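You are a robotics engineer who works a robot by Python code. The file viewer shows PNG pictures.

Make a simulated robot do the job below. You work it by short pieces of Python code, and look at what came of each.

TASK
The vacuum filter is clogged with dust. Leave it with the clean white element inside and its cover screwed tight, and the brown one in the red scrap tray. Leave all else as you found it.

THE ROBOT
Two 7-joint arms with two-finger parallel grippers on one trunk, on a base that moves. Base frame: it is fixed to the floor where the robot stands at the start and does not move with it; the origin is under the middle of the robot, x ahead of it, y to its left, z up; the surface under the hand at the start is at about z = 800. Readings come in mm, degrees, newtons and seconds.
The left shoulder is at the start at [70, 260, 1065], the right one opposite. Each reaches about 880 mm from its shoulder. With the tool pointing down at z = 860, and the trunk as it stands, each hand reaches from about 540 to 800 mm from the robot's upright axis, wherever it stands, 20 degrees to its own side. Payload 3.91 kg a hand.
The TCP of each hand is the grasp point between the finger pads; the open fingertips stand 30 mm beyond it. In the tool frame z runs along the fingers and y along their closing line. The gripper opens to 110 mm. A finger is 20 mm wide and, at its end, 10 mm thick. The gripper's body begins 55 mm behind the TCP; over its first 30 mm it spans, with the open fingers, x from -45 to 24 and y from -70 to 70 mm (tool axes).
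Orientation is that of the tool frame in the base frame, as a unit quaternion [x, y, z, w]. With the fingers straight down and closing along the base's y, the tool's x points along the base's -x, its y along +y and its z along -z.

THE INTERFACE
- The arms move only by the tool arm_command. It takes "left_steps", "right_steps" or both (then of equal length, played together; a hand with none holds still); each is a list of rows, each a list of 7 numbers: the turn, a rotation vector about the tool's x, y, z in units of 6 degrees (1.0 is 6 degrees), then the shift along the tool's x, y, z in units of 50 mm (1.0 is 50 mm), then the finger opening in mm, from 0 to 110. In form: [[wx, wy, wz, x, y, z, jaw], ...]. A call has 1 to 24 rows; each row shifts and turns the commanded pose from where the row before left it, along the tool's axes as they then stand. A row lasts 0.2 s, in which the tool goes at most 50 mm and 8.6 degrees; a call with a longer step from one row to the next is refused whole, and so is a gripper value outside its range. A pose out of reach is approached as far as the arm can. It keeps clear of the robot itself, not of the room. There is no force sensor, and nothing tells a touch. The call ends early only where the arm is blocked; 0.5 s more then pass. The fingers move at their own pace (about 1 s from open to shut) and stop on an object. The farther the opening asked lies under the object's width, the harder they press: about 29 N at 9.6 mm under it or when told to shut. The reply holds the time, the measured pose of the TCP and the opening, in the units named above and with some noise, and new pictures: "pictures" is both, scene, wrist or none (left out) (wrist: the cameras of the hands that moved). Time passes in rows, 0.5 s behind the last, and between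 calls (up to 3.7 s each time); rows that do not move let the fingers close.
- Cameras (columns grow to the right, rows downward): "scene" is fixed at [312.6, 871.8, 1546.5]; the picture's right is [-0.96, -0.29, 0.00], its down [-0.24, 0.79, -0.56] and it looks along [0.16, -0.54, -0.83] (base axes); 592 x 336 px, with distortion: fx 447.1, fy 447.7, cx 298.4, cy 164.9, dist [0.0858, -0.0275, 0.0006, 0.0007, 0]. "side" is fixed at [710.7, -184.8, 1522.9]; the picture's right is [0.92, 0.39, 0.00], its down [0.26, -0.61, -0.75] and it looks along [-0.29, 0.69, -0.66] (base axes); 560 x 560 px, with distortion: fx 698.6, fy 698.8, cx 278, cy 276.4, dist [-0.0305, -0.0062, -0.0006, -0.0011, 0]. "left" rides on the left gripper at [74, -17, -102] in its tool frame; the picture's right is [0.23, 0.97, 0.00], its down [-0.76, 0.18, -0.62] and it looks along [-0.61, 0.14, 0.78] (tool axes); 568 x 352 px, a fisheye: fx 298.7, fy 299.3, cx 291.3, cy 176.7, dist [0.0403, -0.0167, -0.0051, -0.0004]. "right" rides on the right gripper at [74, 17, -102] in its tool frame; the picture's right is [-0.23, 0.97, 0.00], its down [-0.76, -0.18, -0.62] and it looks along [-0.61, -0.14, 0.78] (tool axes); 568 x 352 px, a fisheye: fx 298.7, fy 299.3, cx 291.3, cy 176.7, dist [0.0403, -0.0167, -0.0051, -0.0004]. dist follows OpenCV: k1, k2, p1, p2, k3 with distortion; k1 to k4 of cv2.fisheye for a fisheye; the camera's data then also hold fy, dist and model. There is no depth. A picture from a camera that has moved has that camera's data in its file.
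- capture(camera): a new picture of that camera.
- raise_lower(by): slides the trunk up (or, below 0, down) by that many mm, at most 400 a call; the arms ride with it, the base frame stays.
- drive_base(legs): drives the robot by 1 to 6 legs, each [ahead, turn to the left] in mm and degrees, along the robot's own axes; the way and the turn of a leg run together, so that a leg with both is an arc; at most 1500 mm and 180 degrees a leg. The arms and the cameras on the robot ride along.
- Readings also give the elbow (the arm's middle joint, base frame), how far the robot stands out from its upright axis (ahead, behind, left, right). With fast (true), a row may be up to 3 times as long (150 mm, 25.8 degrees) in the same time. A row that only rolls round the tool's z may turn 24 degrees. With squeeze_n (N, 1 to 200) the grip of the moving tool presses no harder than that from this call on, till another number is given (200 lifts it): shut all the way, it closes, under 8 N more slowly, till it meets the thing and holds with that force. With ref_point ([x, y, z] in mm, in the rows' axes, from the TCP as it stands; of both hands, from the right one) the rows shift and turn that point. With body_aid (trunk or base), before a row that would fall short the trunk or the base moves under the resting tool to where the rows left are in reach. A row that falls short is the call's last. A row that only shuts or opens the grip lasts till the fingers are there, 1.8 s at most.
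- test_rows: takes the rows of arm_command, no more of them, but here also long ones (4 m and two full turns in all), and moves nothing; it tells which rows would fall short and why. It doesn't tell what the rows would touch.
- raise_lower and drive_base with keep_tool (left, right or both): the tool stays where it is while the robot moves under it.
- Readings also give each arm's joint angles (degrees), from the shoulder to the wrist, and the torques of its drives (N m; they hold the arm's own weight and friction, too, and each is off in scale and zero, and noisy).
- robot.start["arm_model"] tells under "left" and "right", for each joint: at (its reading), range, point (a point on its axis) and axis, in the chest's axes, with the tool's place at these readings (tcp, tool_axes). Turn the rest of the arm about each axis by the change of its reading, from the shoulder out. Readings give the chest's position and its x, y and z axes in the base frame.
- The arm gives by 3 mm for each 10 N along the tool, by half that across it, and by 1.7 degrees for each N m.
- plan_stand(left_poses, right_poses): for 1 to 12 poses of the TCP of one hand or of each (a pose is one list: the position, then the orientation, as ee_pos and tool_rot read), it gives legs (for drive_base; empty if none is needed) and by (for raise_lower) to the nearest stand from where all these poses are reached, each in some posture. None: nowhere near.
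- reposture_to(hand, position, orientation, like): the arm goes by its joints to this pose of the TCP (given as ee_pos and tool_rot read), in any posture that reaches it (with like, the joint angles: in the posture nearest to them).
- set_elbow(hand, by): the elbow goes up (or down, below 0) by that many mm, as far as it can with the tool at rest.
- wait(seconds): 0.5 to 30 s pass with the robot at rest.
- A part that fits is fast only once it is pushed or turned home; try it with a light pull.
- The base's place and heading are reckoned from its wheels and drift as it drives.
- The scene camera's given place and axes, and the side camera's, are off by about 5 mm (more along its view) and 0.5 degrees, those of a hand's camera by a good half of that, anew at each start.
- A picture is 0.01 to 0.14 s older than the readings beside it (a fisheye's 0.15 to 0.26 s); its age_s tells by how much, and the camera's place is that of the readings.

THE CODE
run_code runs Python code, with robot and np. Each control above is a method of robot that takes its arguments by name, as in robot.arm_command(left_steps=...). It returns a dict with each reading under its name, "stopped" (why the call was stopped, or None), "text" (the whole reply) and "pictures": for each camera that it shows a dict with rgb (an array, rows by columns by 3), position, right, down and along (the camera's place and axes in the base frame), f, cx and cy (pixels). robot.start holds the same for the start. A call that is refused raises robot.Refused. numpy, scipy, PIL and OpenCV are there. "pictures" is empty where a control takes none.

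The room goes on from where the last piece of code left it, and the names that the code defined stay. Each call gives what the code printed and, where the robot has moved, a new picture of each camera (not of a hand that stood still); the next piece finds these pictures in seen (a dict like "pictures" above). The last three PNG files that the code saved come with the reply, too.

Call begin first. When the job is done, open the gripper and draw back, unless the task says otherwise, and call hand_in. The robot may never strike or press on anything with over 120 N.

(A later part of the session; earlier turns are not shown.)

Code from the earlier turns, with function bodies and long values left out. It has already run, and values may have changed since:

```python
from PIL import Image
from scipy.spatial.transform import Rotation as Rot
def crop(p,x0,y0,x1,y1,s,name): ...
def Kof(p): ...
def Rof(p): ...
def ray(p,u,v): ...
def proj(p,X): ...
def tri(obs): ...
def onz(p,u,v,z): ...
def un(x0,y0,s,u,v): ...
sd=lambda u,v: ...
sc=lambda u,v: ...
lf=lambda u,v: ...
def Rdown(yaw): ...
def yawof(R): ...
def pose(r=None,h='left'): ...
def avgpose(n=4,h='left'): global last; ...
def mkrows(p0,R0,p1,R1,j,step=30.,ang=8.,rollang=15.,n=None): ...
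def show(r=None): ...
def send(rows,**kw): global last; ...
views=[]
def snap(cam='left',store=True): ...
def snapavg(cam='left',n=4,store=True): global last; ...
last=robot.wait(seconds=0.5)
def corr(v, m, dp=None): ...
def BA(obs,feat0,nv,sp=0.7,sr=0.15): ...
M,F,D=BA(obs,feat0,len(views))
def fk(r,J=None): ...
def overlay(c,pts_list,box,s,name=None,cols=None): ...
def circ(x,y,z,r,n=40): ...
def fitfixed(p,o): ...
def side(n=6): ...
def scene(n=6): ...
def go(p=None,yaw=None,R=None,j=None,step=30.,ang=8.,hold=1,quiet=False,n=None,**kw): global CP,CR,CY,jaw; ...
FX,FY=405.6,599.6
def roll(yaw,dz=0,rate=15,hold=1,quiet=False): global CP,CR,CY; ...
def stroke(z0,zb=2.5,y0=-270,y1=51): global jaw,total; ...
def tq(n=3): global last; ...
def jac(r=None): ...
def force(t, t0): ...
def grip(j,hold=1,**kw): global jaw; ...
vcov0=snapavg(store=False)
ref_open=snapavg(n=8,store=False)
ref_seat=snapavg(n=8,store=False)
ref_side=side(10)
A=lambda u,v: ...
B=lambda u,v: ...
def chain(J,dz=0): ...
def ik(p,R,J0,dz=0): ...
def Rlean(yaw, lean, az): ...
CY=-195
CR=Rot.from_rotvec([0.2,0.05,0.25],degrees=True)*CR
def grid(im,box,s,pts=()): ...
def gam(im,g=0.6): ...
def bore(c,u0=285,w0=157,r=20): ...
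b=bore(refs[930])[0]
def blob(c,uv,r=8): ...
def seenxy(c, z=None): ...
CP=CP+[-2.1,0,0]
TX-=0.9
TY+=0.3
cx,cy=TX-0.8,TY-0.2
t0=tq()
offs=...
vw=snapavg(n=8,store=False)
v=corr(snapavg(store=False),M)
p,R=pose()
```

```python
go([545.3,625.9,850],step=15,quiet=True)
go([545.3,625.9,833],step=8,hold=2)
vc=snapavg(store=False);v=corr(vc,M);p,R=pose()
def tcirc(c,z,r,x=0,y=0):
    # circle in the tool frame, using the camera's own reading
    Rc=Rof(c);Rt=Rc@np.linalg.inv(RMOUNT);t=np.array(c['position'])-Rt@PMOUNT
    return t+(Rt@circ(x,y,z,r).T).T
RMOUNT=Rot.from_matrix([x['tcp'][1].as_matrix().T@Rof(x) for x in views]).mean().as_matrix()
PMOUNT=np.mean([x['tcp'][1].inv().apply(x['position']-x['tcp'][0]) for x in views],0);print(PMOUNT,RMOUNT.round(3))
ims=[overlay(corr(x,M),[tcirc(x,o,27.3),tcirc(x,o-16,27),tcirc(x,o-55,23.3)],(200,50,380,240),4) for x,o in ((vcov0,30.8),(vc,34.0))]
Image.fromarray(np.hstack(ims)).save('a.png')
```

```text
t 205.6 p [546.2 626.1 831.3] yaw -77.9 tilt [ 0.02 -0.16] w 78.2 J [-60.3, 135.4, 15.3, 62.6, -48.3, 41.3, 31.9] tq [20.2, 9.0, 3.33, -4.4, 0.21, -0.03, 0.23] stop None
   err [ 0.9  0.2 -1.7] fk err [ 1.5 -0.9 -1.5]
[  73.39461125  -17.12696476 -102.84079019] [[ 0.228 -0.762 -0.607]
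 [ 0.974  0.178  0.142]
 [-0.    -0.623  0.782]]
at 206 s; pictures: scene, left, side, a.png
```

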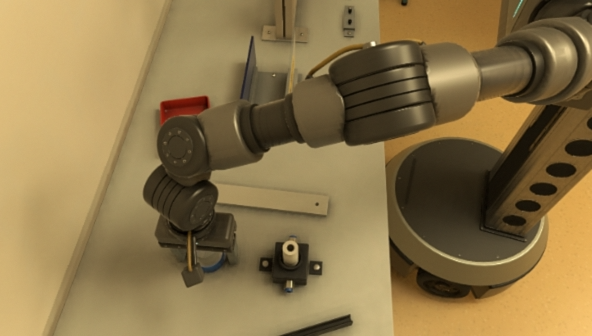

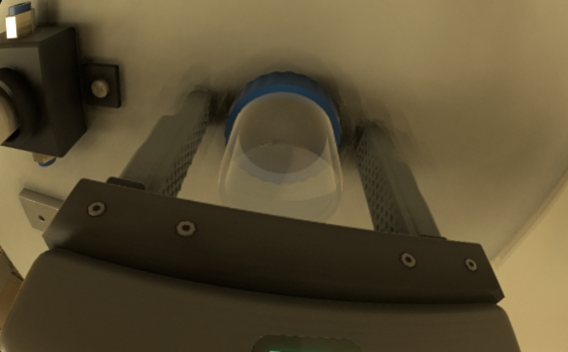

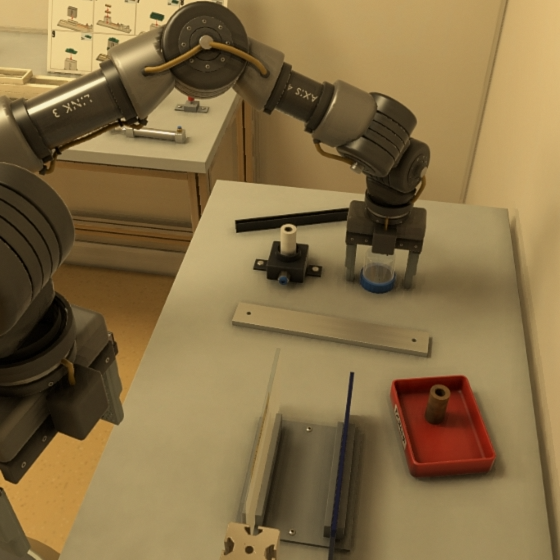

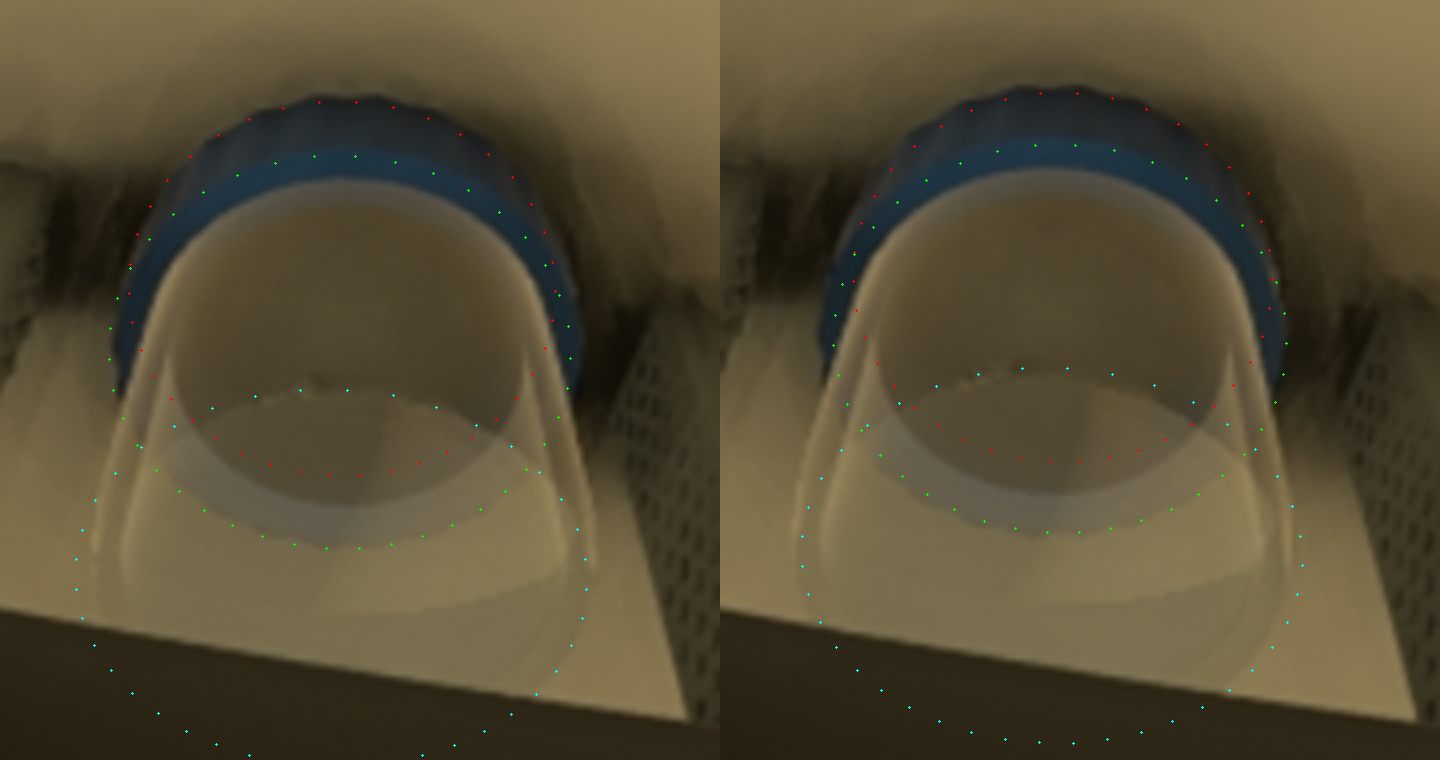

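```python
CP=CP+[0.9,0,-1.0]
go([545.3,625.7,833],hold=1)
grip(0,hold=3,squeeze_n=200)
vcg=snapavg(store=False)
go([545.3,625.7,850],step=8,quiet=True)
go([545.3,625.7,945],step=20,quiet=True)
go([FX,FY,945],yaw=45,step=20)
go([FX,FY,922],step=10,hold=2)
vc=snapavg(store=False)
ims=[overlay(corr(x,M),[tcirc(x,o,27.3),tcirc(x,o-16,27),tcirc(x,o-55,23.3)],(200,0,380,240),4) for x,o in ((vcg,34),(vc,34.0))]
Image.fromarray(np.hstack(ims)).save('a.png')
s1=side();overlay(s1,[circ(FX,FY,pose()[0][2]-34,27.3)],(238,170,338,295),8,'b.png')
```

```text
t 206.2 p [545.6 625.7 831.6] yaw -77.9 tilt [ 0.03 -0.32] w 78.2 J [-60.0, 135.3, 15.2, 62.9, -48.4, 41.1, 31.9] tq [20.34, 9.14, 3.1, -4.02, 0.1, -0.03, 0.18] stop None
   err [ 0.3  0.  -1.4] fk err [ 0.6 -0.3 -0.5]
t 208.0 p [545.5 626.  832.7] yaw -77.9 tilt [ 0.03 -0.32] w 53.0 J [-59.9, 135.3, 15.2, 63.0, -48.5, 41.1, 32.0] tq [19.02, 8.98, 3.09, -4.28, 0.13, -0.03, 0.15] stop None
t 214.5 p [406.1 599.1 945.4] yaw 45.2 tilt [0. 0.] w 53.0 J [-18.2, 123.2, 6.5, 96.9, -71.2, 29.2, 154.3] tq [11.79, 17.74, 6.55, -3.17, 0.08, 0.13, 0.15] stop None
   err [ 0.5 -0.5  0.4] fk err [ 1.1 -0.2  0.3]
t 215.9 p [406.5 600.1 922.1] yaw 45.2 tilt [ 0.04 -0.11] w 53.0 J [-20.1, 121.3, 6.6, 97.9, -69.4, 26.7, 155.4] tq [11.28, 18.24, 6.47, -2.75, 0.18, -0.02, 0.17] stop None
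   err [0.9 0.5 0.1] fk err [ 0.9 -0.1 -0.4]
at 216 s; pictures: scene, left, side, a.png, b.png
```

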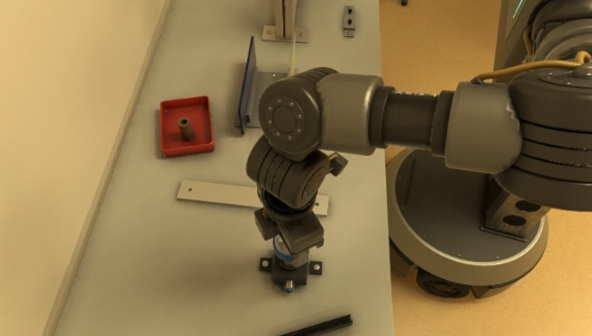

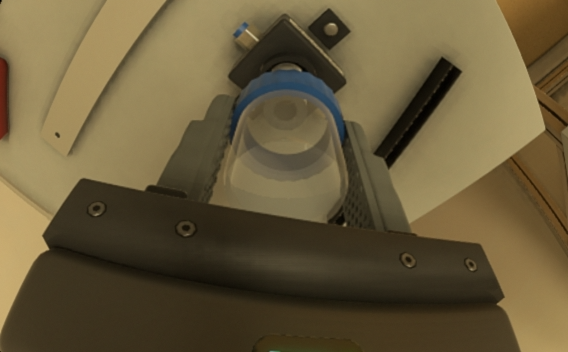

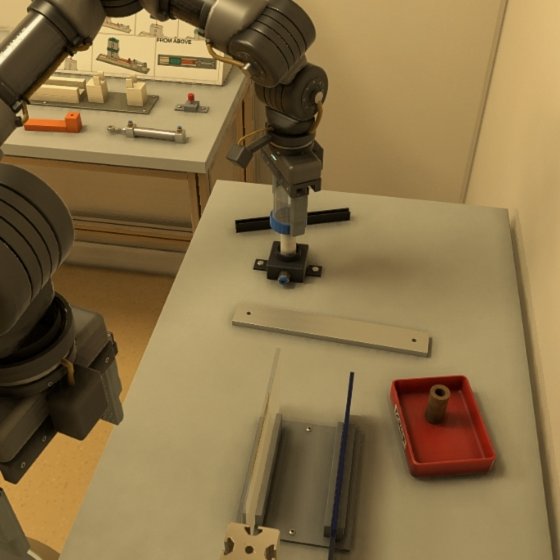

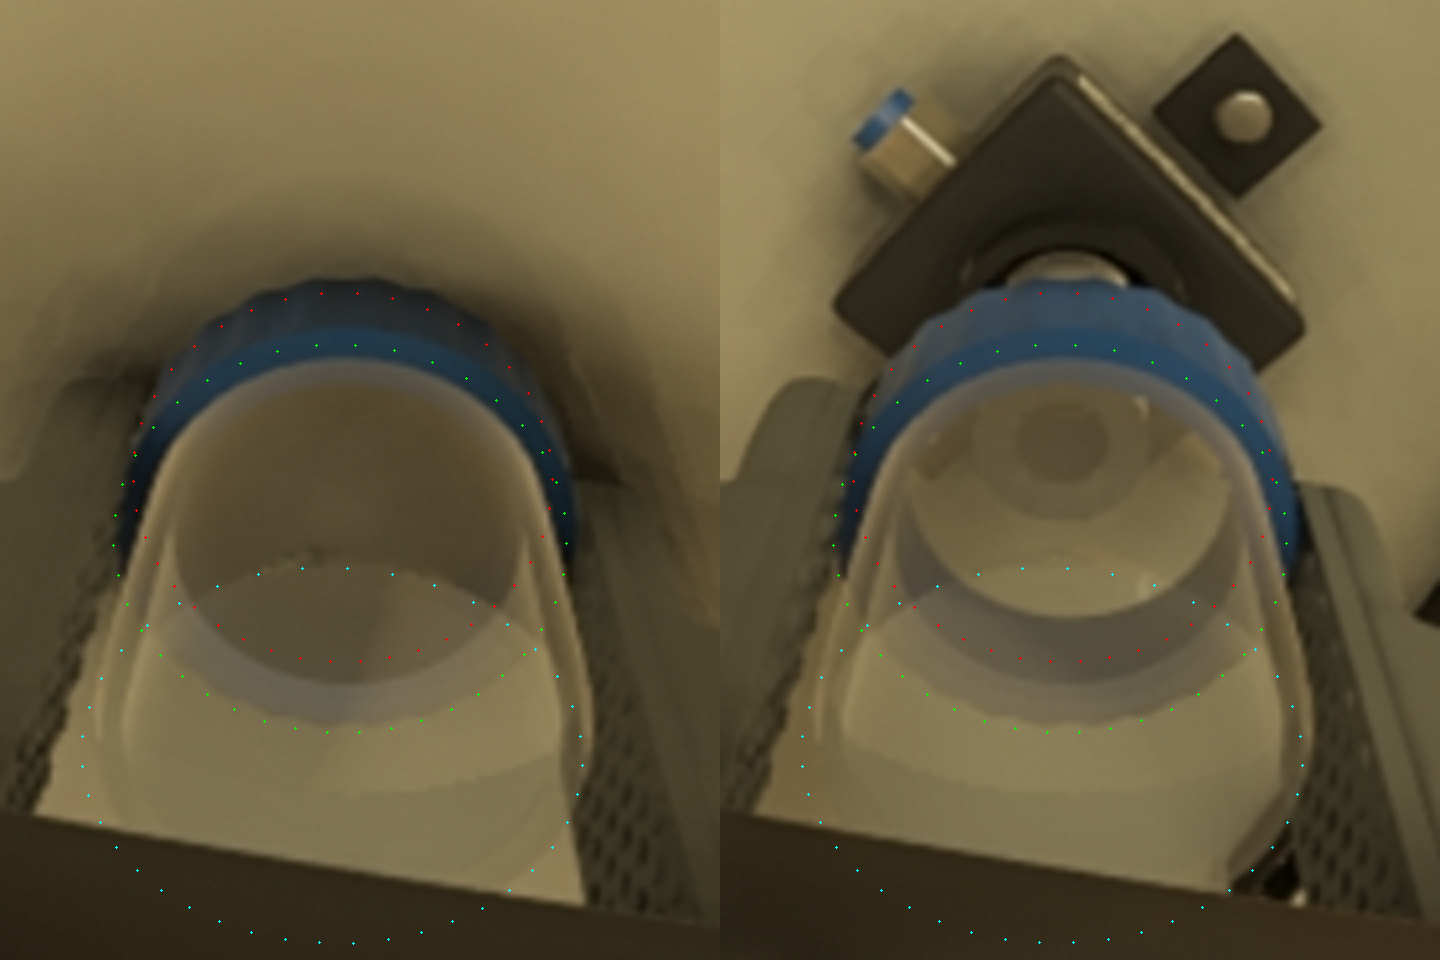

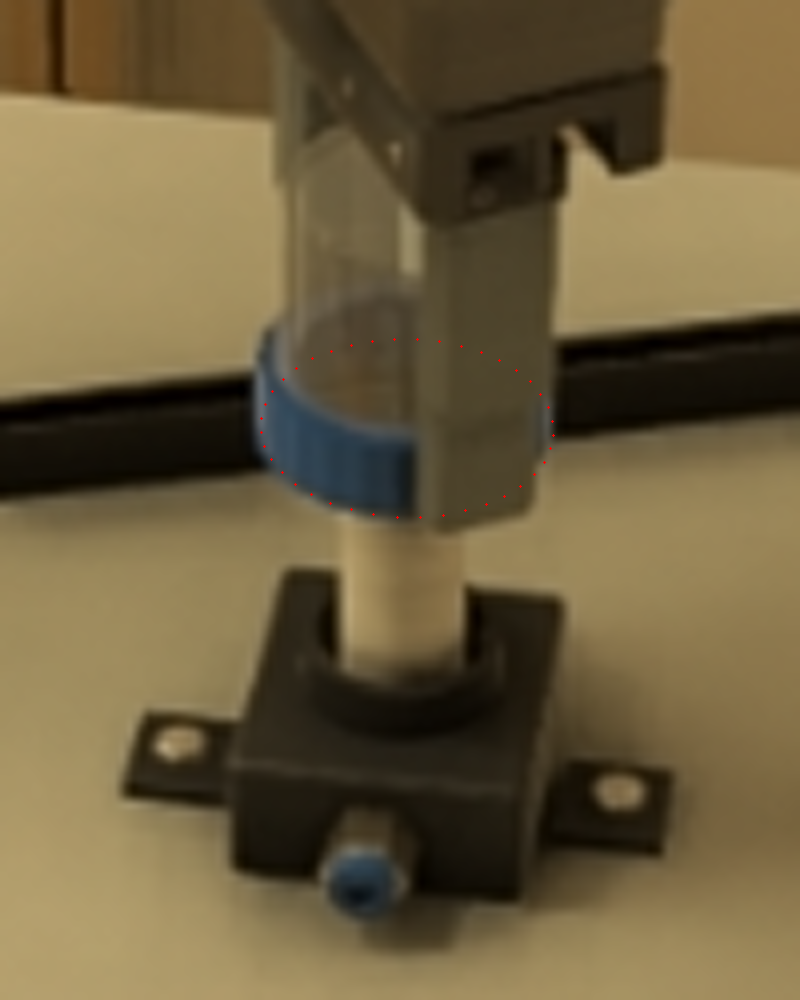

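```python
CP=CP+[0.8,0,0]
KX,KY=FX+0.9,FY+0.9
go([KX,KY,895],step=8,quiet=True)
go([KX,KY,878],step=5,hold=2);t0=tq()
Image.fromarray(overlay(side(10),[circ(FX,FY,pose()[0][2]-34,27.3)],(248,195,328,295),9)).save('a.png')
for z in (875,873,871.5,870,868.5,867,865.5):
    go([KX,KY,z],quiet=True,step=2);f=force(tq(2),t0)
    print(z,pose()[0],fk(last)[0].round(1),f.round(1),last['left_grip_width'])
    if f[2]>3.5: break
vc=snapavg(store=False);crop(vc,170,20,410,240,4,'b.png')
Image.fromarray(overlay(side(10),[circ(FX,FY,pose()[0][2]-34,27.3)],(248,195,328,295),9)).save('c.png')
```

```text
t 218.5 p [406.4 601.1 878. ] yaw 45.2 tilt [ 0.04 -0.11] w 53.0 J [-24.9, 118.4, 7.0, 98.9, -65.6, 22.1, 156.9] tq [11.76, 17.8, 6.87, -2.36, 0.08, 0.06, 0.16] stop None
   err [-0.1  0.6  0. ] fk err [ 0.2  0.2 -0.9]
875 [407.5 599.6 874.9] [407.2 600.  874.2] [-0.4  0.3  1. ] 53.0
873 [405.8 599.6 872.9] [406.9 600.5 872.1] [-0.2  0.2  0.5] 53.0
871.5 [406.8 600.3 871.9] [406.7 600.6 870.9] [-0.2  0.1  1.3] 53.0
870 [406.6 600.8 871.3] [407.5 600.7 870. ] [-0.7 -0.6  1.3] 53.0
868.5 [406.  600.  869.5] [406.7 600.1 868.3] [-1.2 -1.4  0.9] 53.0
867 [406.  600.  869.5] [406.9 600.5 868.6] [-0.8 -0.7  3.5] 53.0
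at 226 s; pictures: scene, left, side, a.png, b.png, c.png
```

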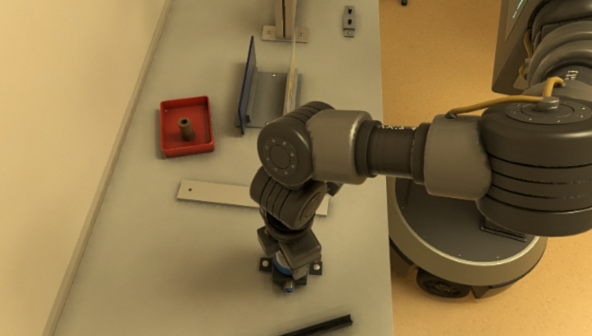

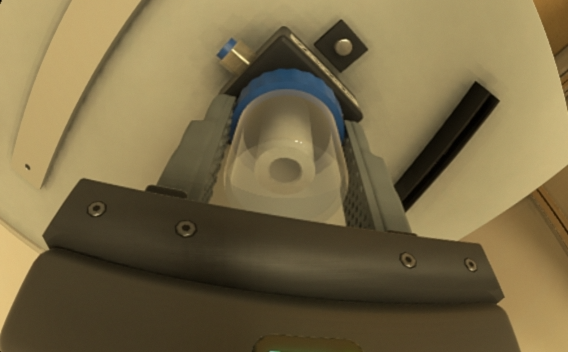

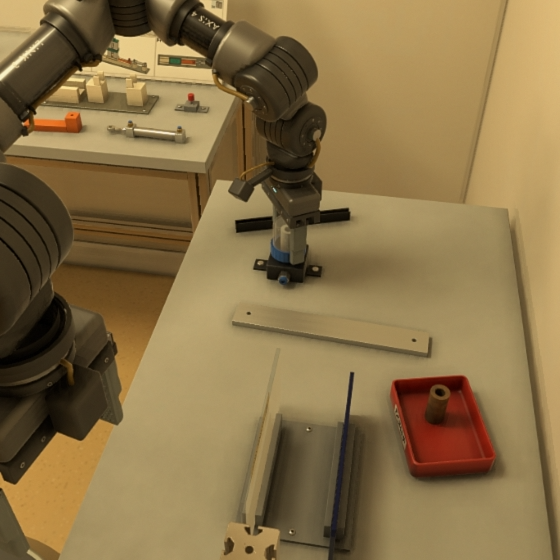

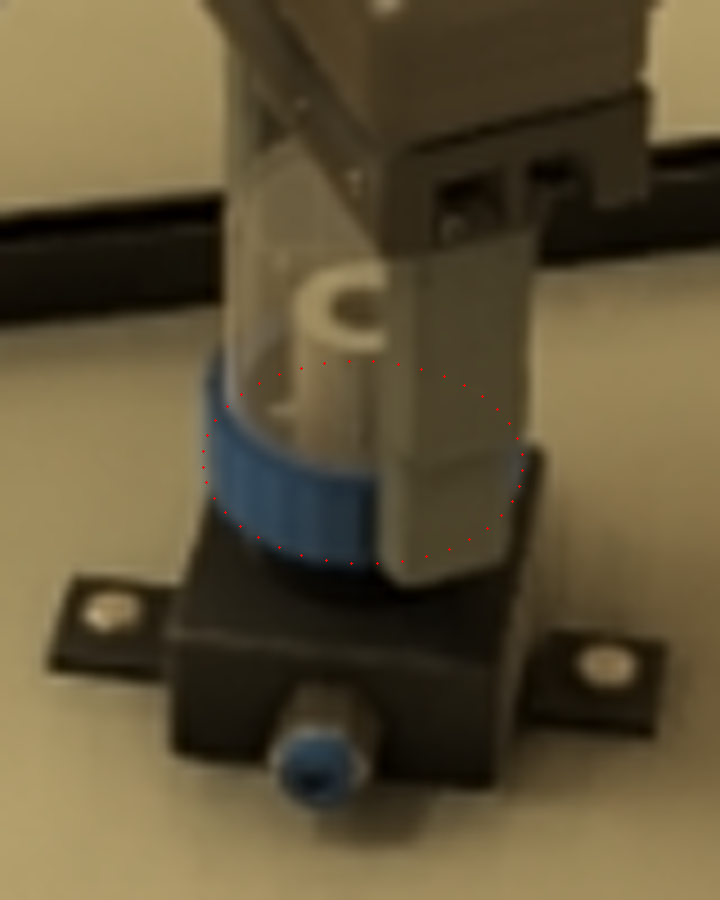

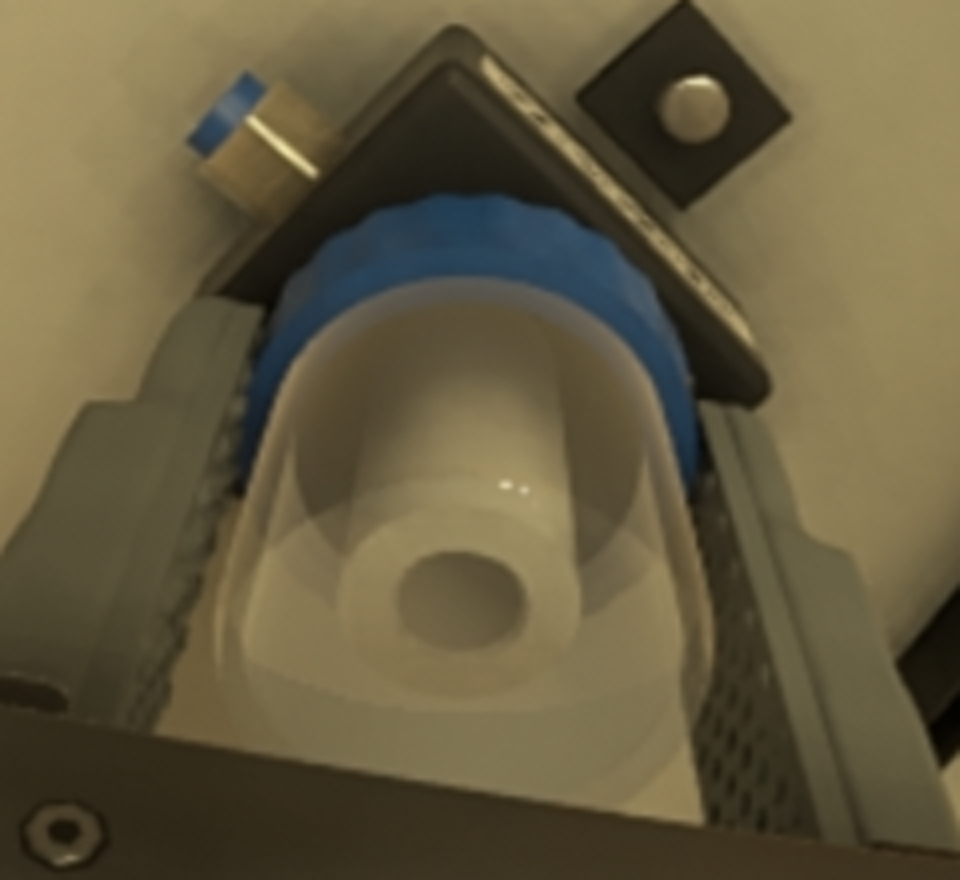

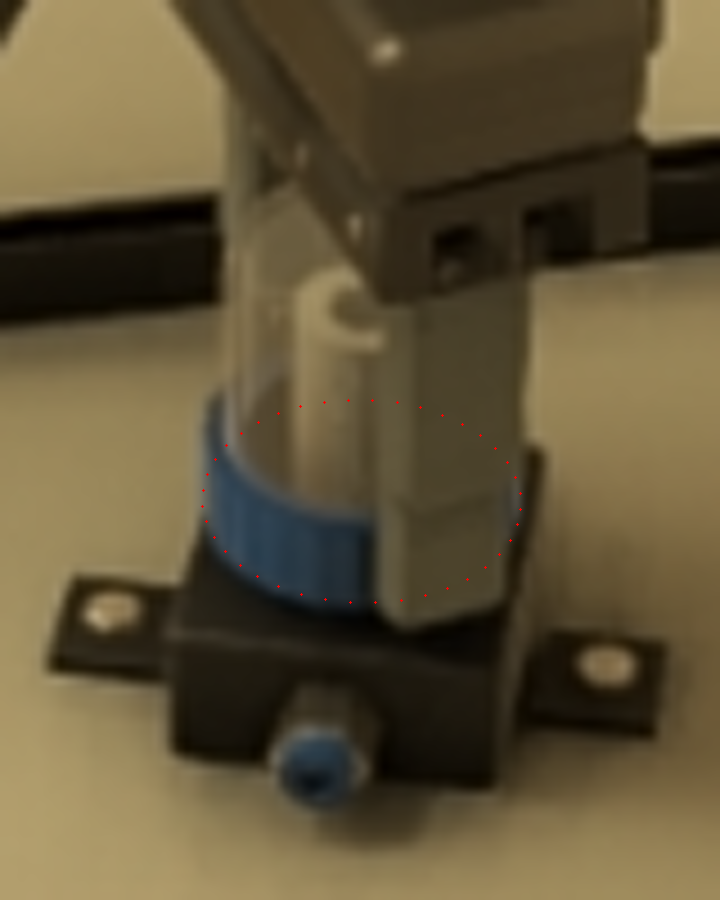

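```python
turned=0
def screw(z0,y0,y1,off=0.,inc=30,lim=0.25):
    global turned
    for yw in np.arange(y0-inc,y1-1,-inc):
        a=np.radians(yw)
        go([FX+off*np.cos(a),FY+off*np.sin(a),z0-(y0-yw)/360*2.0],yaw=float(yw),ang=8,quiet=True);turned+=inc
        p,R=pose();lag=(yawof(R)-yw+180)%360-180
        print(turned,'yaw',yw,'lag %.1f'%lag,p,'fkz %.1f'%fk(last)[0][2],'cmd z %.1f'%CP[2],last['left_joint torques'],last['left_grip_width'],last['stopped'])
        if last['left_joint torques'][6]<0.2-lim or last['stopped']: print('torque up');return True
    return False
screw(866.7,45,-255,off=1.1)
vc=snapavg(store=False);crop(vc,170,20,410,240,4,'b.png')
Image.fromarray(overlay(side(10),[],(248,195,328,295),9)).save('c.png')
```

```text
30 yaw 15 lag 0.4 [406.3 599.5 869.3] fkz 869.3 cmd z 866.5 [10.7, 16.37, 5.12, -1.92, 0.31, -0.13, 0.12] 53.0 None
60 yaw -15 lag 0.4 [407.  599.6 868.8] fkz 869.1 cmd z 866.4 [11.05, 16.5, 4.51, -2.64, 0.32, -0.14, 0.16] 53.0 None
90 yaw -45 lag 0.3 [406.7 599.1 868.7] fkz 868.8 cmd z 866.2 [11.72, 16.92, 4.81, -2.43, 0.42, -0.38, 0.11] 53.0 None
120 yaw -75 lag 0.1 [404.7 598.8 867. ] fkz 868.5 cmd z 866.0 [12.85, 16.09, 4.44, -3.26, 0.62, -0.42, 0.17] 53.0 None
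150 yaw -105 lag 0.1 [404.2 598.8 866.9] fkz 867.9 cmd z 865.9 [11.79, 15.75, 3.92, -3.49, 0.69, -0.31, 0.16] 53.0 None
180 yaw -135 lag 0.3 [404.1 598.9 867.7] fkz 867.6 cmd z 865.7 [12.58, 16.25, 3.91, -3.42, 0.69, -0.31, 0.09] 53.0 None
210 yaw -165 lag -0.1 [403.8 599.4 867.5] fkz 868.5 cmd z 865.5 [12.59, 15.4, 4.86, -3.98, 0.88, 0.0, 0.13] 53.0 None
240 yaw -195 lag 0.2 [403.7 599.9 868.3] fkz 868.3 cmd z 865.4 [12.93, 16.21, 4.0, -2.72, 0.8, 0.31, 0.11] 53.0 None
270 yaw -225 lag -0.0 [404.  600.4 868.1] fkz 868.7 cmd z 865.2 [12.41, 15.85, 3.36, -3.43, 0.37, 0.04, 0.15] 53.0 None
300 yaw -255 lag 0.2 [404.3 600.1 866.8] fkz 867.9 cmd z 865.0 [12.36, 15.99, 4.06, -3.93, 0.18, -0.13, 0.18] 52.8 None
at 238 s; pictures: scene, left, side, b.png, c.png
```

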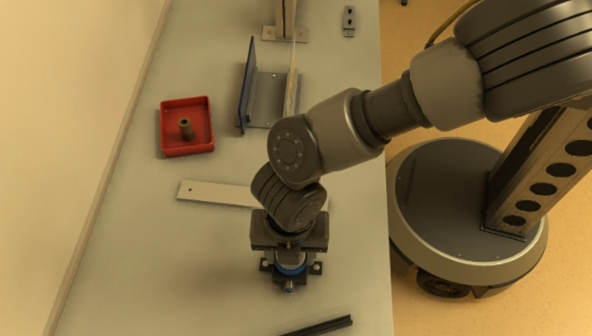

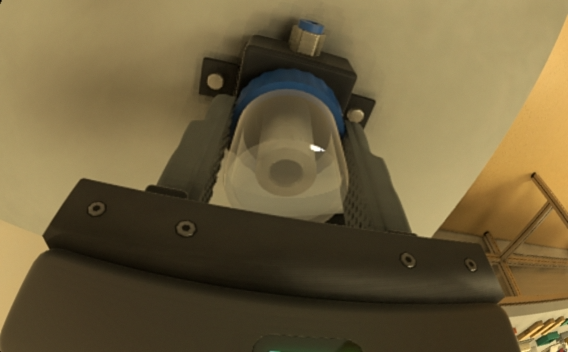

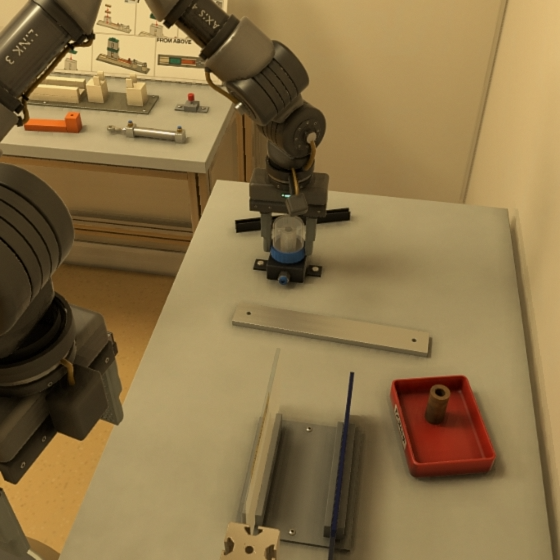

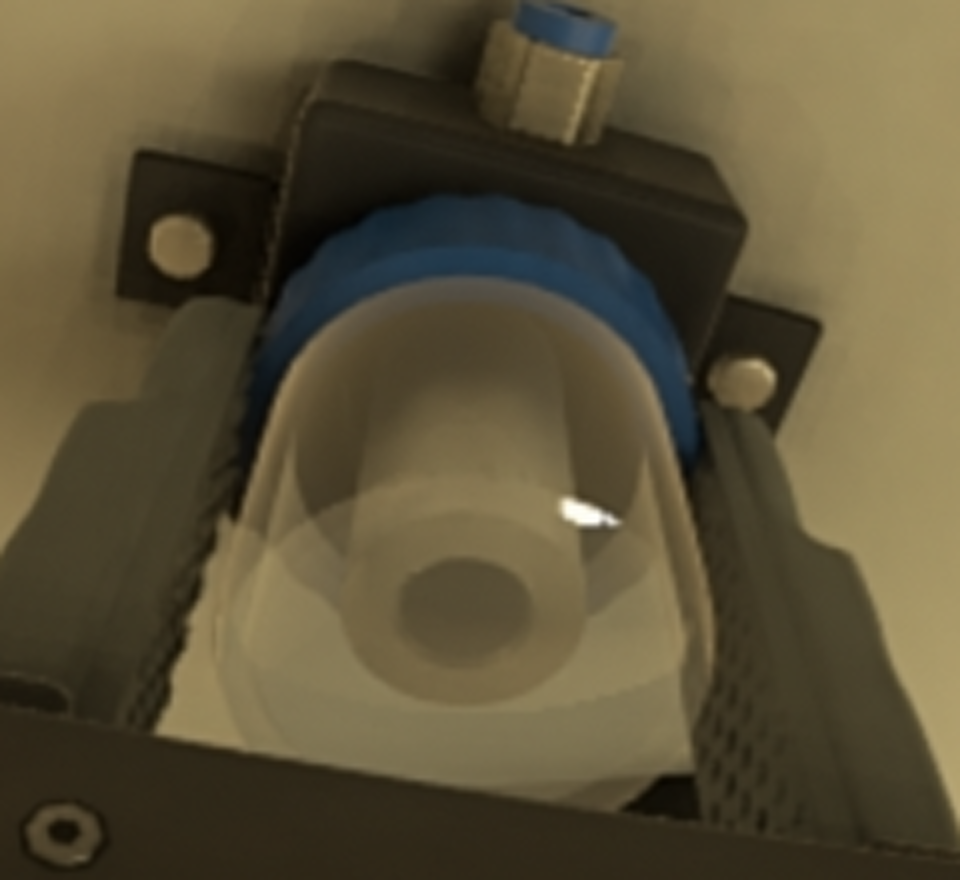

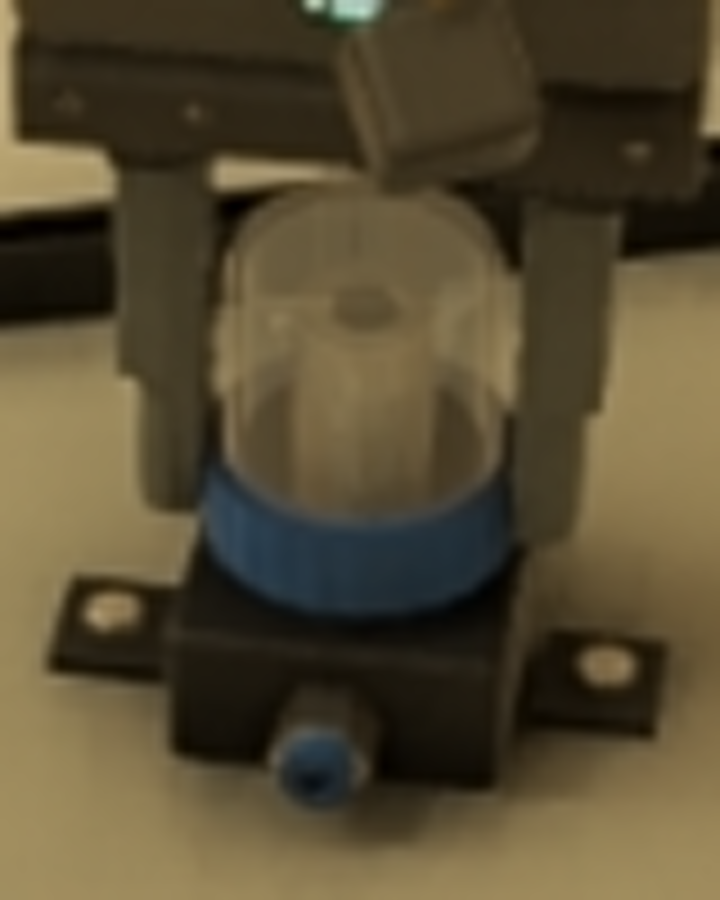

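```python
x,y=CP[:2]
go([x,y,867.5],quiet=True);t0=tq()
go([x,y,870],quiet=True);f=force(tq(),t0);print('pull',f.round(1),pose()[0],fk(last)[0].round(1))
go([x,y,867.5],quiet=True)
if f[2]<-3:
    grip(76,hold=0)
    go([FX,FY,866],quiet=True,hold=0)
    roll(50,hold=2)
    grip(0,hold=2)
    screw(865,50,-250)
vc=snapavg(store=False);crop(vc,170,20,410,240,4,'b.png')
Image.fromarray(overlay(side(10),[],(248,195,328,295),9)).save('c.png')
```

```text
pull [-0.2 -0.5 -4.2] [404.3 600.1 866.8] [404.1 600.2 867.7]
t 242.5 p [407.8 599.9 868.3] yaw 105.2 tilt [-0.05 -0.25] w 76.1 J [-27.0, 134.8, -16.7, 102.1, -32.7, 29.2, -132.1] tq [12.17, 16.07, 3.23, -3.86, 0.07, 0.1, 0.18] stop None
t 247.8 p [406.6 599.1 868.6] yaw 50.1 tilt [ 0.19 -0.42] w 76.1 J [-28.6, 113.4, 15.5, 98.2, -71.8, 18.3, 160.1] tq [11.37, 16.99, 6.99, -2.26, 0.22, 0.19, 0.08] stop None
   err [ 1.  -0.5  2.6] fk err [-0.8  0.1  1.2]
t 249.3 p [403.8 600.3 867.1] yaw 50.1 tilt [ 0.04 -0.36] w 52.1 J [-28.7, 113.5, 15.4, 98.2, -71.8, 18.3, 160.1] tq [12.55, 17.74, 8.16, -2.01, 1.23, 0.02, 0.19] stop None
330 yaw 20 lag 0.0 [403.7 600.5 867. ] fkz 867.2 cmd z 864.8 [10.94, 17.5, 6.79, -0.92, 1.02, 0.62, 0.2] 52.1 None
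360 yaw -10 lag 0.2 [403.8 600.7 866.8] fkz 866.9 cmd z 864.7 [12.19, 18.03, 7.02, -1.16, 0.97, 0.44, 0.13] 52.1 None
390 yaw -40 lag -0.1 [405.3 600.7 866.9] fkz 866.8 cmd z 864.5 [12.4, 17.6, 6.76, -2.07, 0.76, 0.33, 0.17] 52.1 None
420 yaw -70 lag 0.0 [405.5 600.7 866.8] fkz 867.1 cmd z 864.3 [11.76, 17.53, 6.55, -1.58, 0.84, 0.38, 0.16] 52.1 None
450 yaw -100 lag 0.2 [405.7 600.8 866.6] fkz 867.1 cmd z 864.2 [12.5, 15.99, 6.43, -1.77, 0.83, 0.75, 0.11] 52.1 None
480 yaw -130 lag 0.1 [406.1 600.  867.3] fkz 867.6 cmd z 864.0 [12.66, 16.12, 5.88, -2.34, 0.82, 0.53, 0.18] 52.1 None
510 yaw -160 lag -0.2 [406.1 599.9 867.1] fkz 867.4 cmd z 863.8 [12.96, 16.31, 4.34, -3.23, 0.32, -0.33, 0.26] 52.1 None
540 yaw -190 lag -0.1 [406.1 599.6 866.9] fkz 867.1 cmd z 863.7 [13.03, 16.59, 3.56, -3.2, 0.17, -0.15, 0.11] 52.1 None
570 yaw -220 lag -0.1 [406.7 599.4 865.8] fkz 867.4 cmd z 863.5 [13.8, 16.65, 3.58, -4.36, 0.05, -0.34, 0.18] 52.1 None
600 yaw -250 lag -0.0 [406.5 599.3 865.7] fkz 866.1 cmd z 863.3 [14.52, 17.11, 3.56, -4.46, 0.28, -0.41, 0.13] 52.1 None
at 262 s; pictures: scene, left, side, b.png, c.png
```

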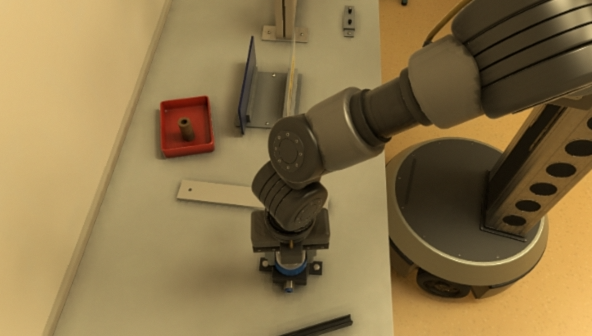

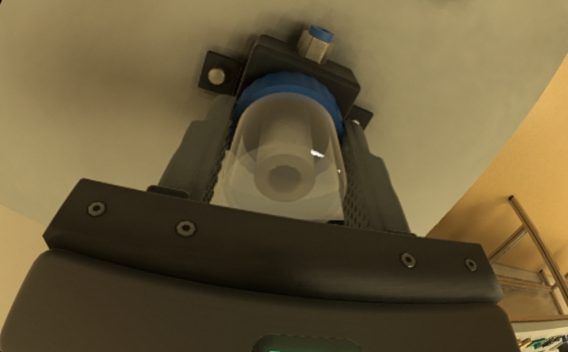

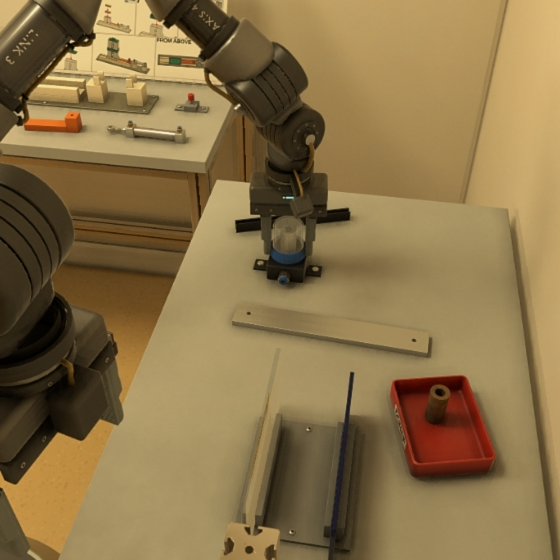

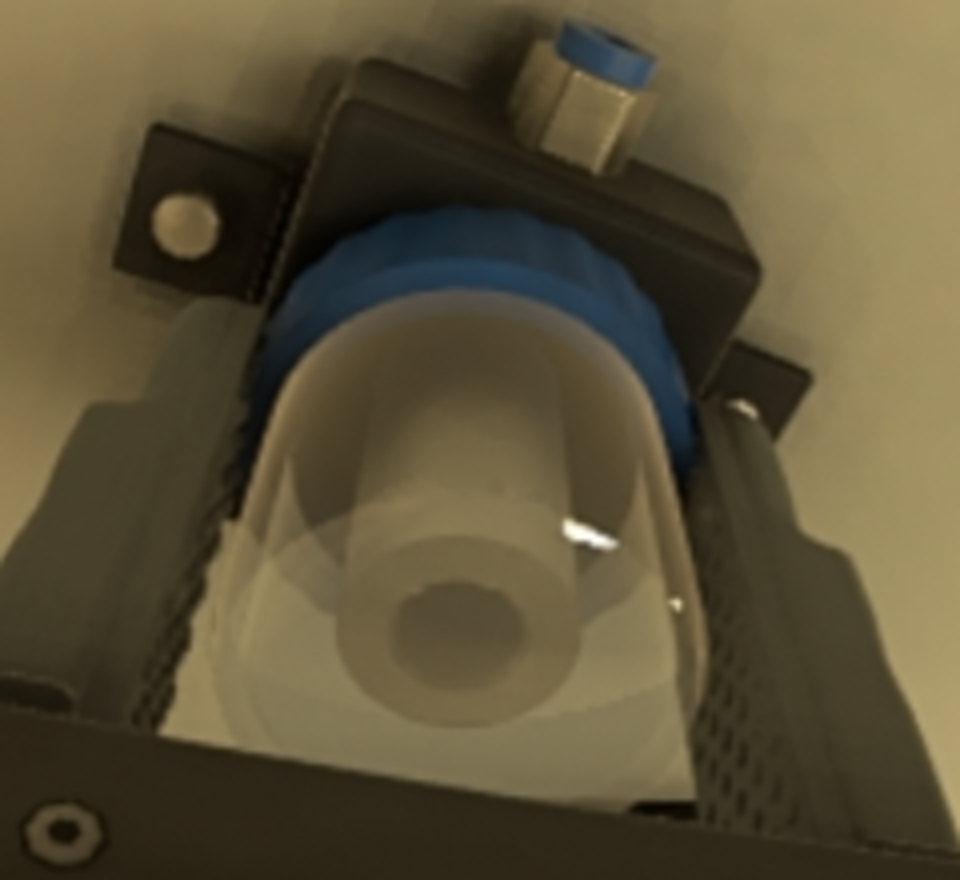

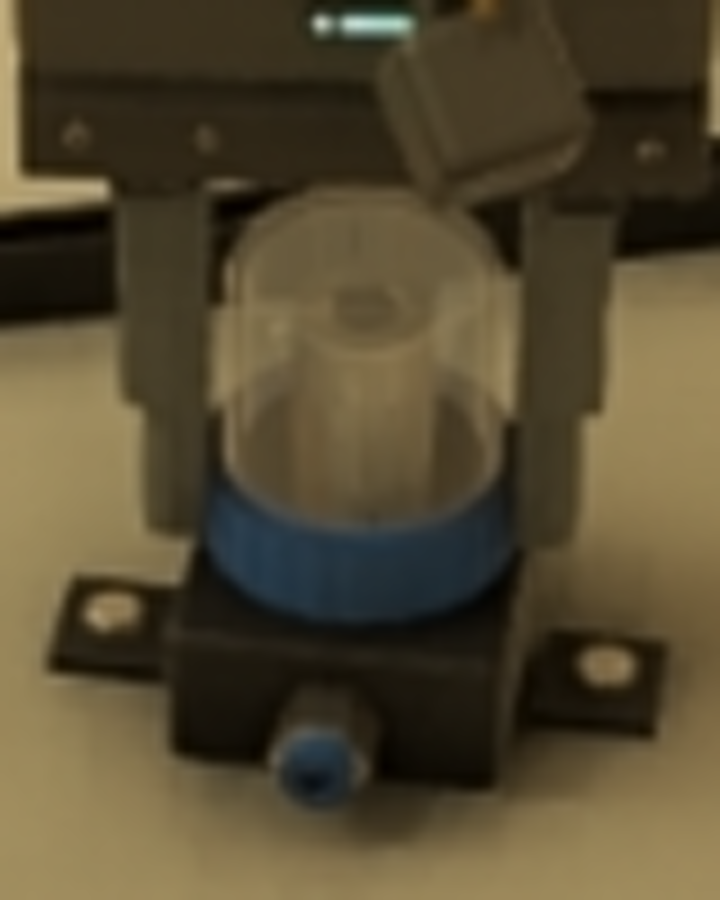

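```python
def regrip(z,y0=50):
    global CP,CR
    grip(76,hold=0)
    es=[];ts=[]
    ys=np.linspace(CY,y0,5)[1:]
    for yw in ys:
        roll(float(yw),hold=1,quiet=True)
        es.append((pose()[0]*2+fk(last)[0])/3-CP);ts.append(pose()[1].as_matrix()[:2,2])
    e=np.mean(es,0);t=np.degrees(np.mean(ts,0));print('resync',np.round(es,1).tolist(),e.round(2),t.round(2))
    CP=CP+e
    CR=Rot.from_rotvec([t[1]*0.7,-t[0]*0.7,0],degrees=True)*Rdown(y0)
    go([FX,FY,z],yaw=y0,hold=1)
    grip(0,hold=2)
regrip(865.5)
screw(865,50,-250)
vc=snapavg(store=False);crop(vc,170,20,410,240,4,'b.png')
Image.fromarray(overlay(side(10),[],(248,195,328,295),9)).save('c.png')
```

```text
t 262.3 p [406.1 600.1 866.4] yaw 110.0 tilt [0.16 0.03] w 76.3 J [-27.3, 135.3, -17.6, 102.8, -31.2, 28.4, -126.6] tq [12.84, 15.41, 3.33, -3.61, 0.15, 0.06, 0.2] stop None
resync [[0.1, 0.3, 3.1], [0.7, 0.9, 2.9], [0.4, 0.8, 3.0], [0.3, 0.4, 3.1]] [0.37 0.61 3.  ] [0.13 0.02]
t 269.2 p [405.6 599.3 867. ] yaw 50.1 tilt [0.06 0.15] w 76.3 J [-28.3, 113.7, 14.8, 98.6, -71.3, 18.1, 160.5] tq [11.82, 16.88, 6.82, -1.7, 0.13, 0.03, 0.12] stop None
   err [ 0.  -0.3  1.5] fk err [-0.1  0.   0.7]
t 270.8 p [405.2 599.5 866.5] yaw 50.1 tilt [-0.15  0.06] w 51.9 J [-28.6, 113.8, 14.8, 98.5, -71.3, 18.3, 160.6] tq [12.48, 17.89, 8.44, -2.69, 1.05, -0.01, 0.2] stop None
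630 yaw 20 lag 0.5 [404.6 600.3 865.2] fkz 865.4 cmd z 864.8 [10.69, 17.83, 7.09, -1.3, 0.82, 0.59, 0.13] 51.9 None
660 yaw -10 lag 0.1 [404.5 600.7 865.1] fkz 865.3 cmd z 864.7 [12.27, 16.75, 7.49, -1.21, 1.22, 0.88, 0.18] 51.9 None
690 yaw -40 lag 0.1 [404.8 599.8 865.6] fkz 864.9 cmd z 864.5 [12.42, 16.56, 7.09, -1.24, 1.15, 0.87, 0.13] 51.9 None
720 yaw -70 lag 0.4 [405.2 600.1 865.4] fkz 865.0 cmd z 864.3 [11.13, 17.15, 7.01, -1.03, 0.98, 0.83, 0.11] 51.9 None
750 yaw -100 lag 0.2 [405.5 599.7 864.4] fkz 864.5 cmd z 864.2 [11.75, 17.51, 6.17, -1.31, 0.59, 0.94, 0.14] 51.9 None
780 yaw -130 lag 0.2 [405.9 599.5 864.2] fkz 866.5 cmd z 864.0 [12.41, 17.52, 5.63, -2.28, 0.18, 0.61, 0.1] 51.9 None
810 yaw -160 lag 0.3 [404.4 600.3 863.9] fkz 866.0 cmd z 863.8 [12.68, 17.18, 4.79, -1.71, 0.21, 0.81, 0.17] 51.9 None
840 yaw -190 lag 0.1 [404.5 599.8 863.8] fkz 866.0 cmd z 863.7 [13.24, 16.71, 4.49, -2.42, 0.36, 0.72, 0.18] 51.9 None
870 yaw -220 lag 0.0 [406.8 599.1 864.4] fkz 865.7 cmd z 863.5 [13.64, 15.98, 3.39, -2.04, 0.38, 0.6, 0.16] 51.9 None
900 yaw -250 lag 0.1 [406.4 598.8 864.3] fkz 864.4 cmd z 863.3 [13.41, 16.19, 4.16, -3.39, 0.0, 0.56, 0.11] 51.9 None
at 283 s; pictures: scene, side, b.png, c.png
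```

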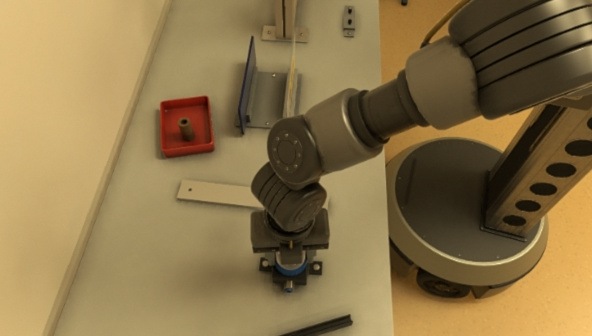

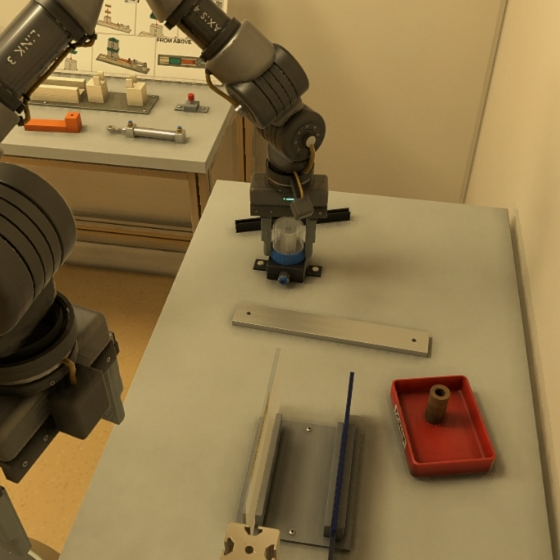

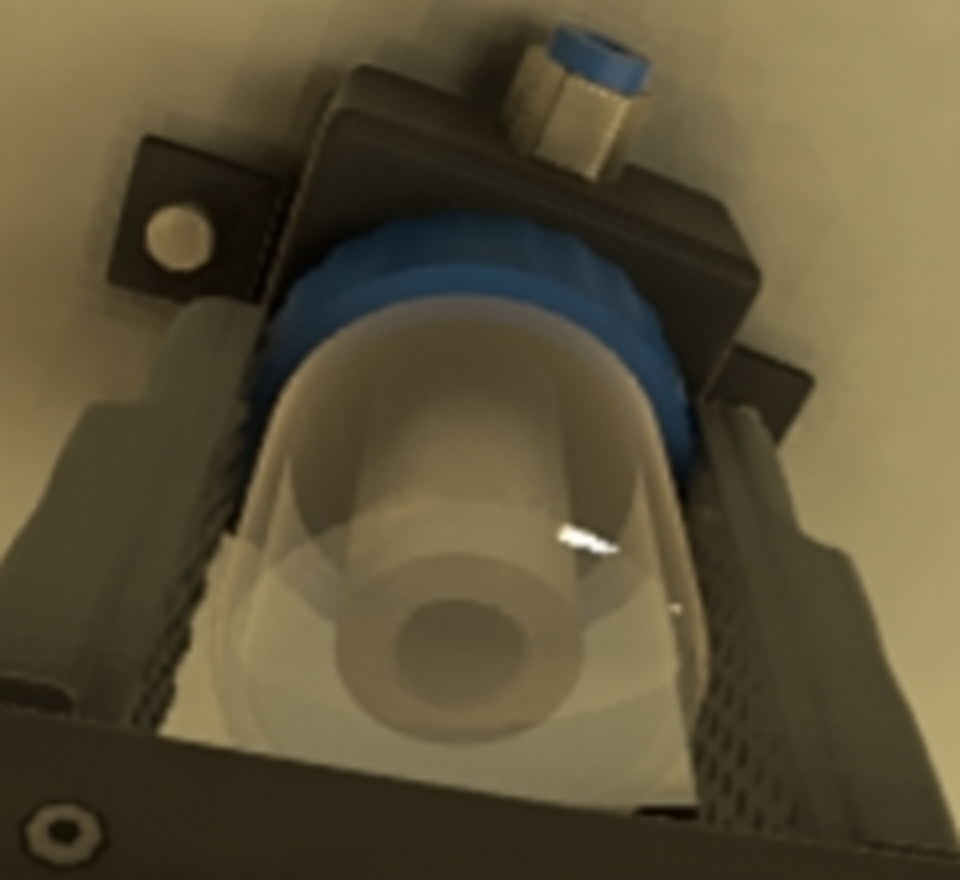

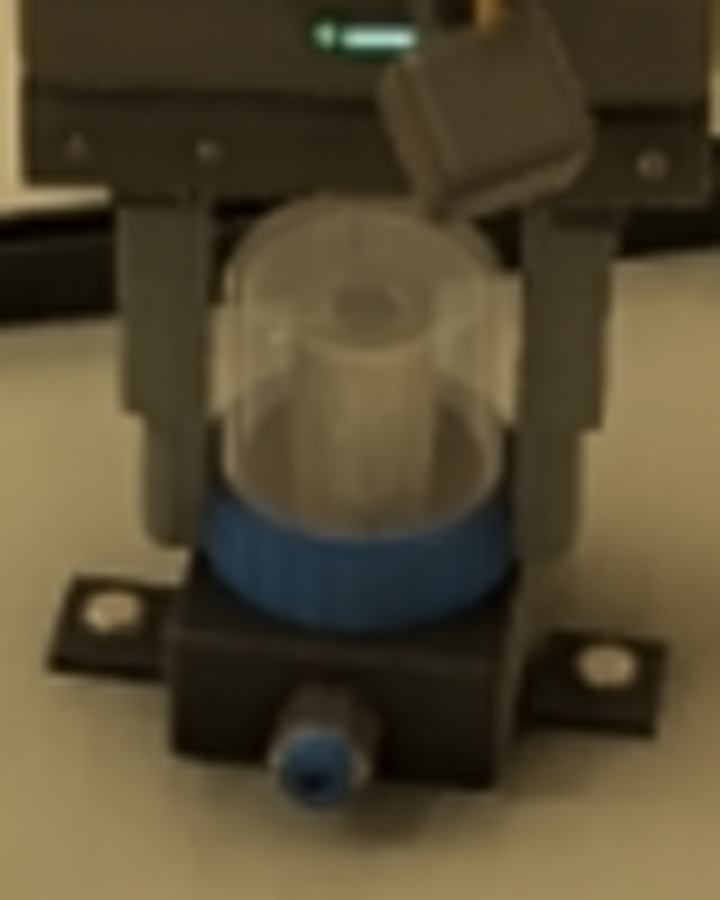

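```python
regrip(863.8)
hit=screw(863.8,50,-70,inc=30,lim=0.22)
if not hit: hit=screw(CP[2],-70,-250,inc=6,lim=0.3)
vt=snapavg(store=False);crop(vt,170,20,410,240,4,'b.png')
Image.fromarray(overlay(side(10),[],(248,195,328,295),9)).save('c.png')
```

```text
t 284.3 p [406.2 596.7 864.8] yaw 110.0 tilt [-0.07 -0.09] w 76.0 J [-27.7, 135.2, -17.3, 102.8, -31.4, 28.4, -126.4] tq [13.33, 15.45, 3.28, -3.82, 0.14, -0.09, 0.13] stop None
resync [[0.1, -2.1, 1.9], [-1.2, -1.3, 1.8], [-1.8, -1.4, 1.8], [0.2, -0.6, 2.8]] [-0.66 -1.38  2.09] [ 0.05 -0.12]
t 291.1 p [406.  600.3 864.8] yaw 50.0 tilt [-0.1  -0.05] w 76.0 J [-28.7, 113.8, 14.5, 98.2, -70.8, 18.3, 160.2] tq [11.58, 17.28, 6.81, -2.09, 0.17, -0.04, 0.08] stop None
   err [0.4 0.7 1. ] fk err [-1.5  0.3  1.4]
t 292.7 p [405.8 600.8 864.3] yaw 50.1 tilt [-0.06 -0.15] w 52.3 J [-28.7, 113.7, 14.5, 98.2, -70.7, 18.2, 160.1] tq [10.42, 17.08, 6.15, -1.48, -0.42, 0.29, 0.18] stop None
930 yaw 20 lag -0.2 [406.1 600.4 864.2] fkz 864.4 cmd z 863.6 [12.23, 17.78, 6.07, -2.13, 0.04, -0.16, 0.17] 52.3 None
960 yaw -10 lag 0.0 [406.5 600.  863.5] fkz 864.4 cmd z 863.5 [11.11, 17.92, 5.97, -2.41, -0.07, -0.11, 0.16] 52.3 None
990 yaw -40 lag -0.1 [406.3 599.5 863.3] fkz 863.9 cmd z 863.3 [11.95, 17.94, 5.3, -3.59, -0.29, -0.77, 0.14] 52.3 None
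1020 yaw -70 lag 0.0 [406.2 596.6 862.7] fkz 864.0 cmd z 863.1 [13.11, 18.2, 4.74, -4.92, -0.64, -1.1, 0.17] 52.3 None
1026 yaw -76 lag -0.2 [406.1 596.6 862.6] fkz 864.3 cmd z 863.1 [13.03, 18.34, 5.2, -4.13, 0.04, -1.02, 0.13] 52.3 None
1032 yaw -82 lag -0.3 [406.  596.5 862.6] fkz 864.4 cmd z 863.1 [12.7, 18.03, 5.5, -4.76, -0.21, -0.92, 0.1] 52.3 None
1038 yaw -88 lag -0.2 [405.9 596.5 862.6] fkz 863.4 cmd z 863.0 [13.48, 18.59, 5.36, -4.62, 0.1, -0.99, 0.13] 52.3 None
1044 yaw -94 lag -0.1 [405.8 596.5 862.5] fkz 863.4 cmd z 863.0 [13.53, 18.45, 5.22, -4.84, 0.1, -0.91, 0.18] 52.3 None
1050 yaw -100 lag -0.1 [405.7 596.5 862.5] fkz 863.6 cmd z 863.0 [13.35, 18.87, 4.86, -4.92, 0.03, -0.88, 0.2] 52.3 None
1056 yaw -106 lag -0.1 [405.7 598.8 863.1] fkz 863.7 cmd z 862.9 [13.6, 18.16, 4.61, -4.87, 0.2, -0.83, 0.11] 52.3 None
1062 yaw -112 lag -0.0 [405.6 598.9 863.1] fkz 863.3 cmd z 862.9 [13.24, 18.1, 4.39, -4.74, 0.04, -0.94, 0.03] 52.3 None
1068 yaw -118 lag 0.2 [405.5 598.9 863.1] fkz 863.9 cmd z 862.9 [13.77, 18.35, 4.76, -4.71, 0.15, -1.08, -0.06] 52.3 None
1074 yaw -124 lag 0.5 [405.4 598.9 863.1] fkz 863.5 cmd z 862.8 [12.77, 18.89, 4.21, -4.83, 0.07, -1.16, -0.11] 52.3 None
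torque up
at 303 s; pictures: scene, left, side, b.png, c.png
```

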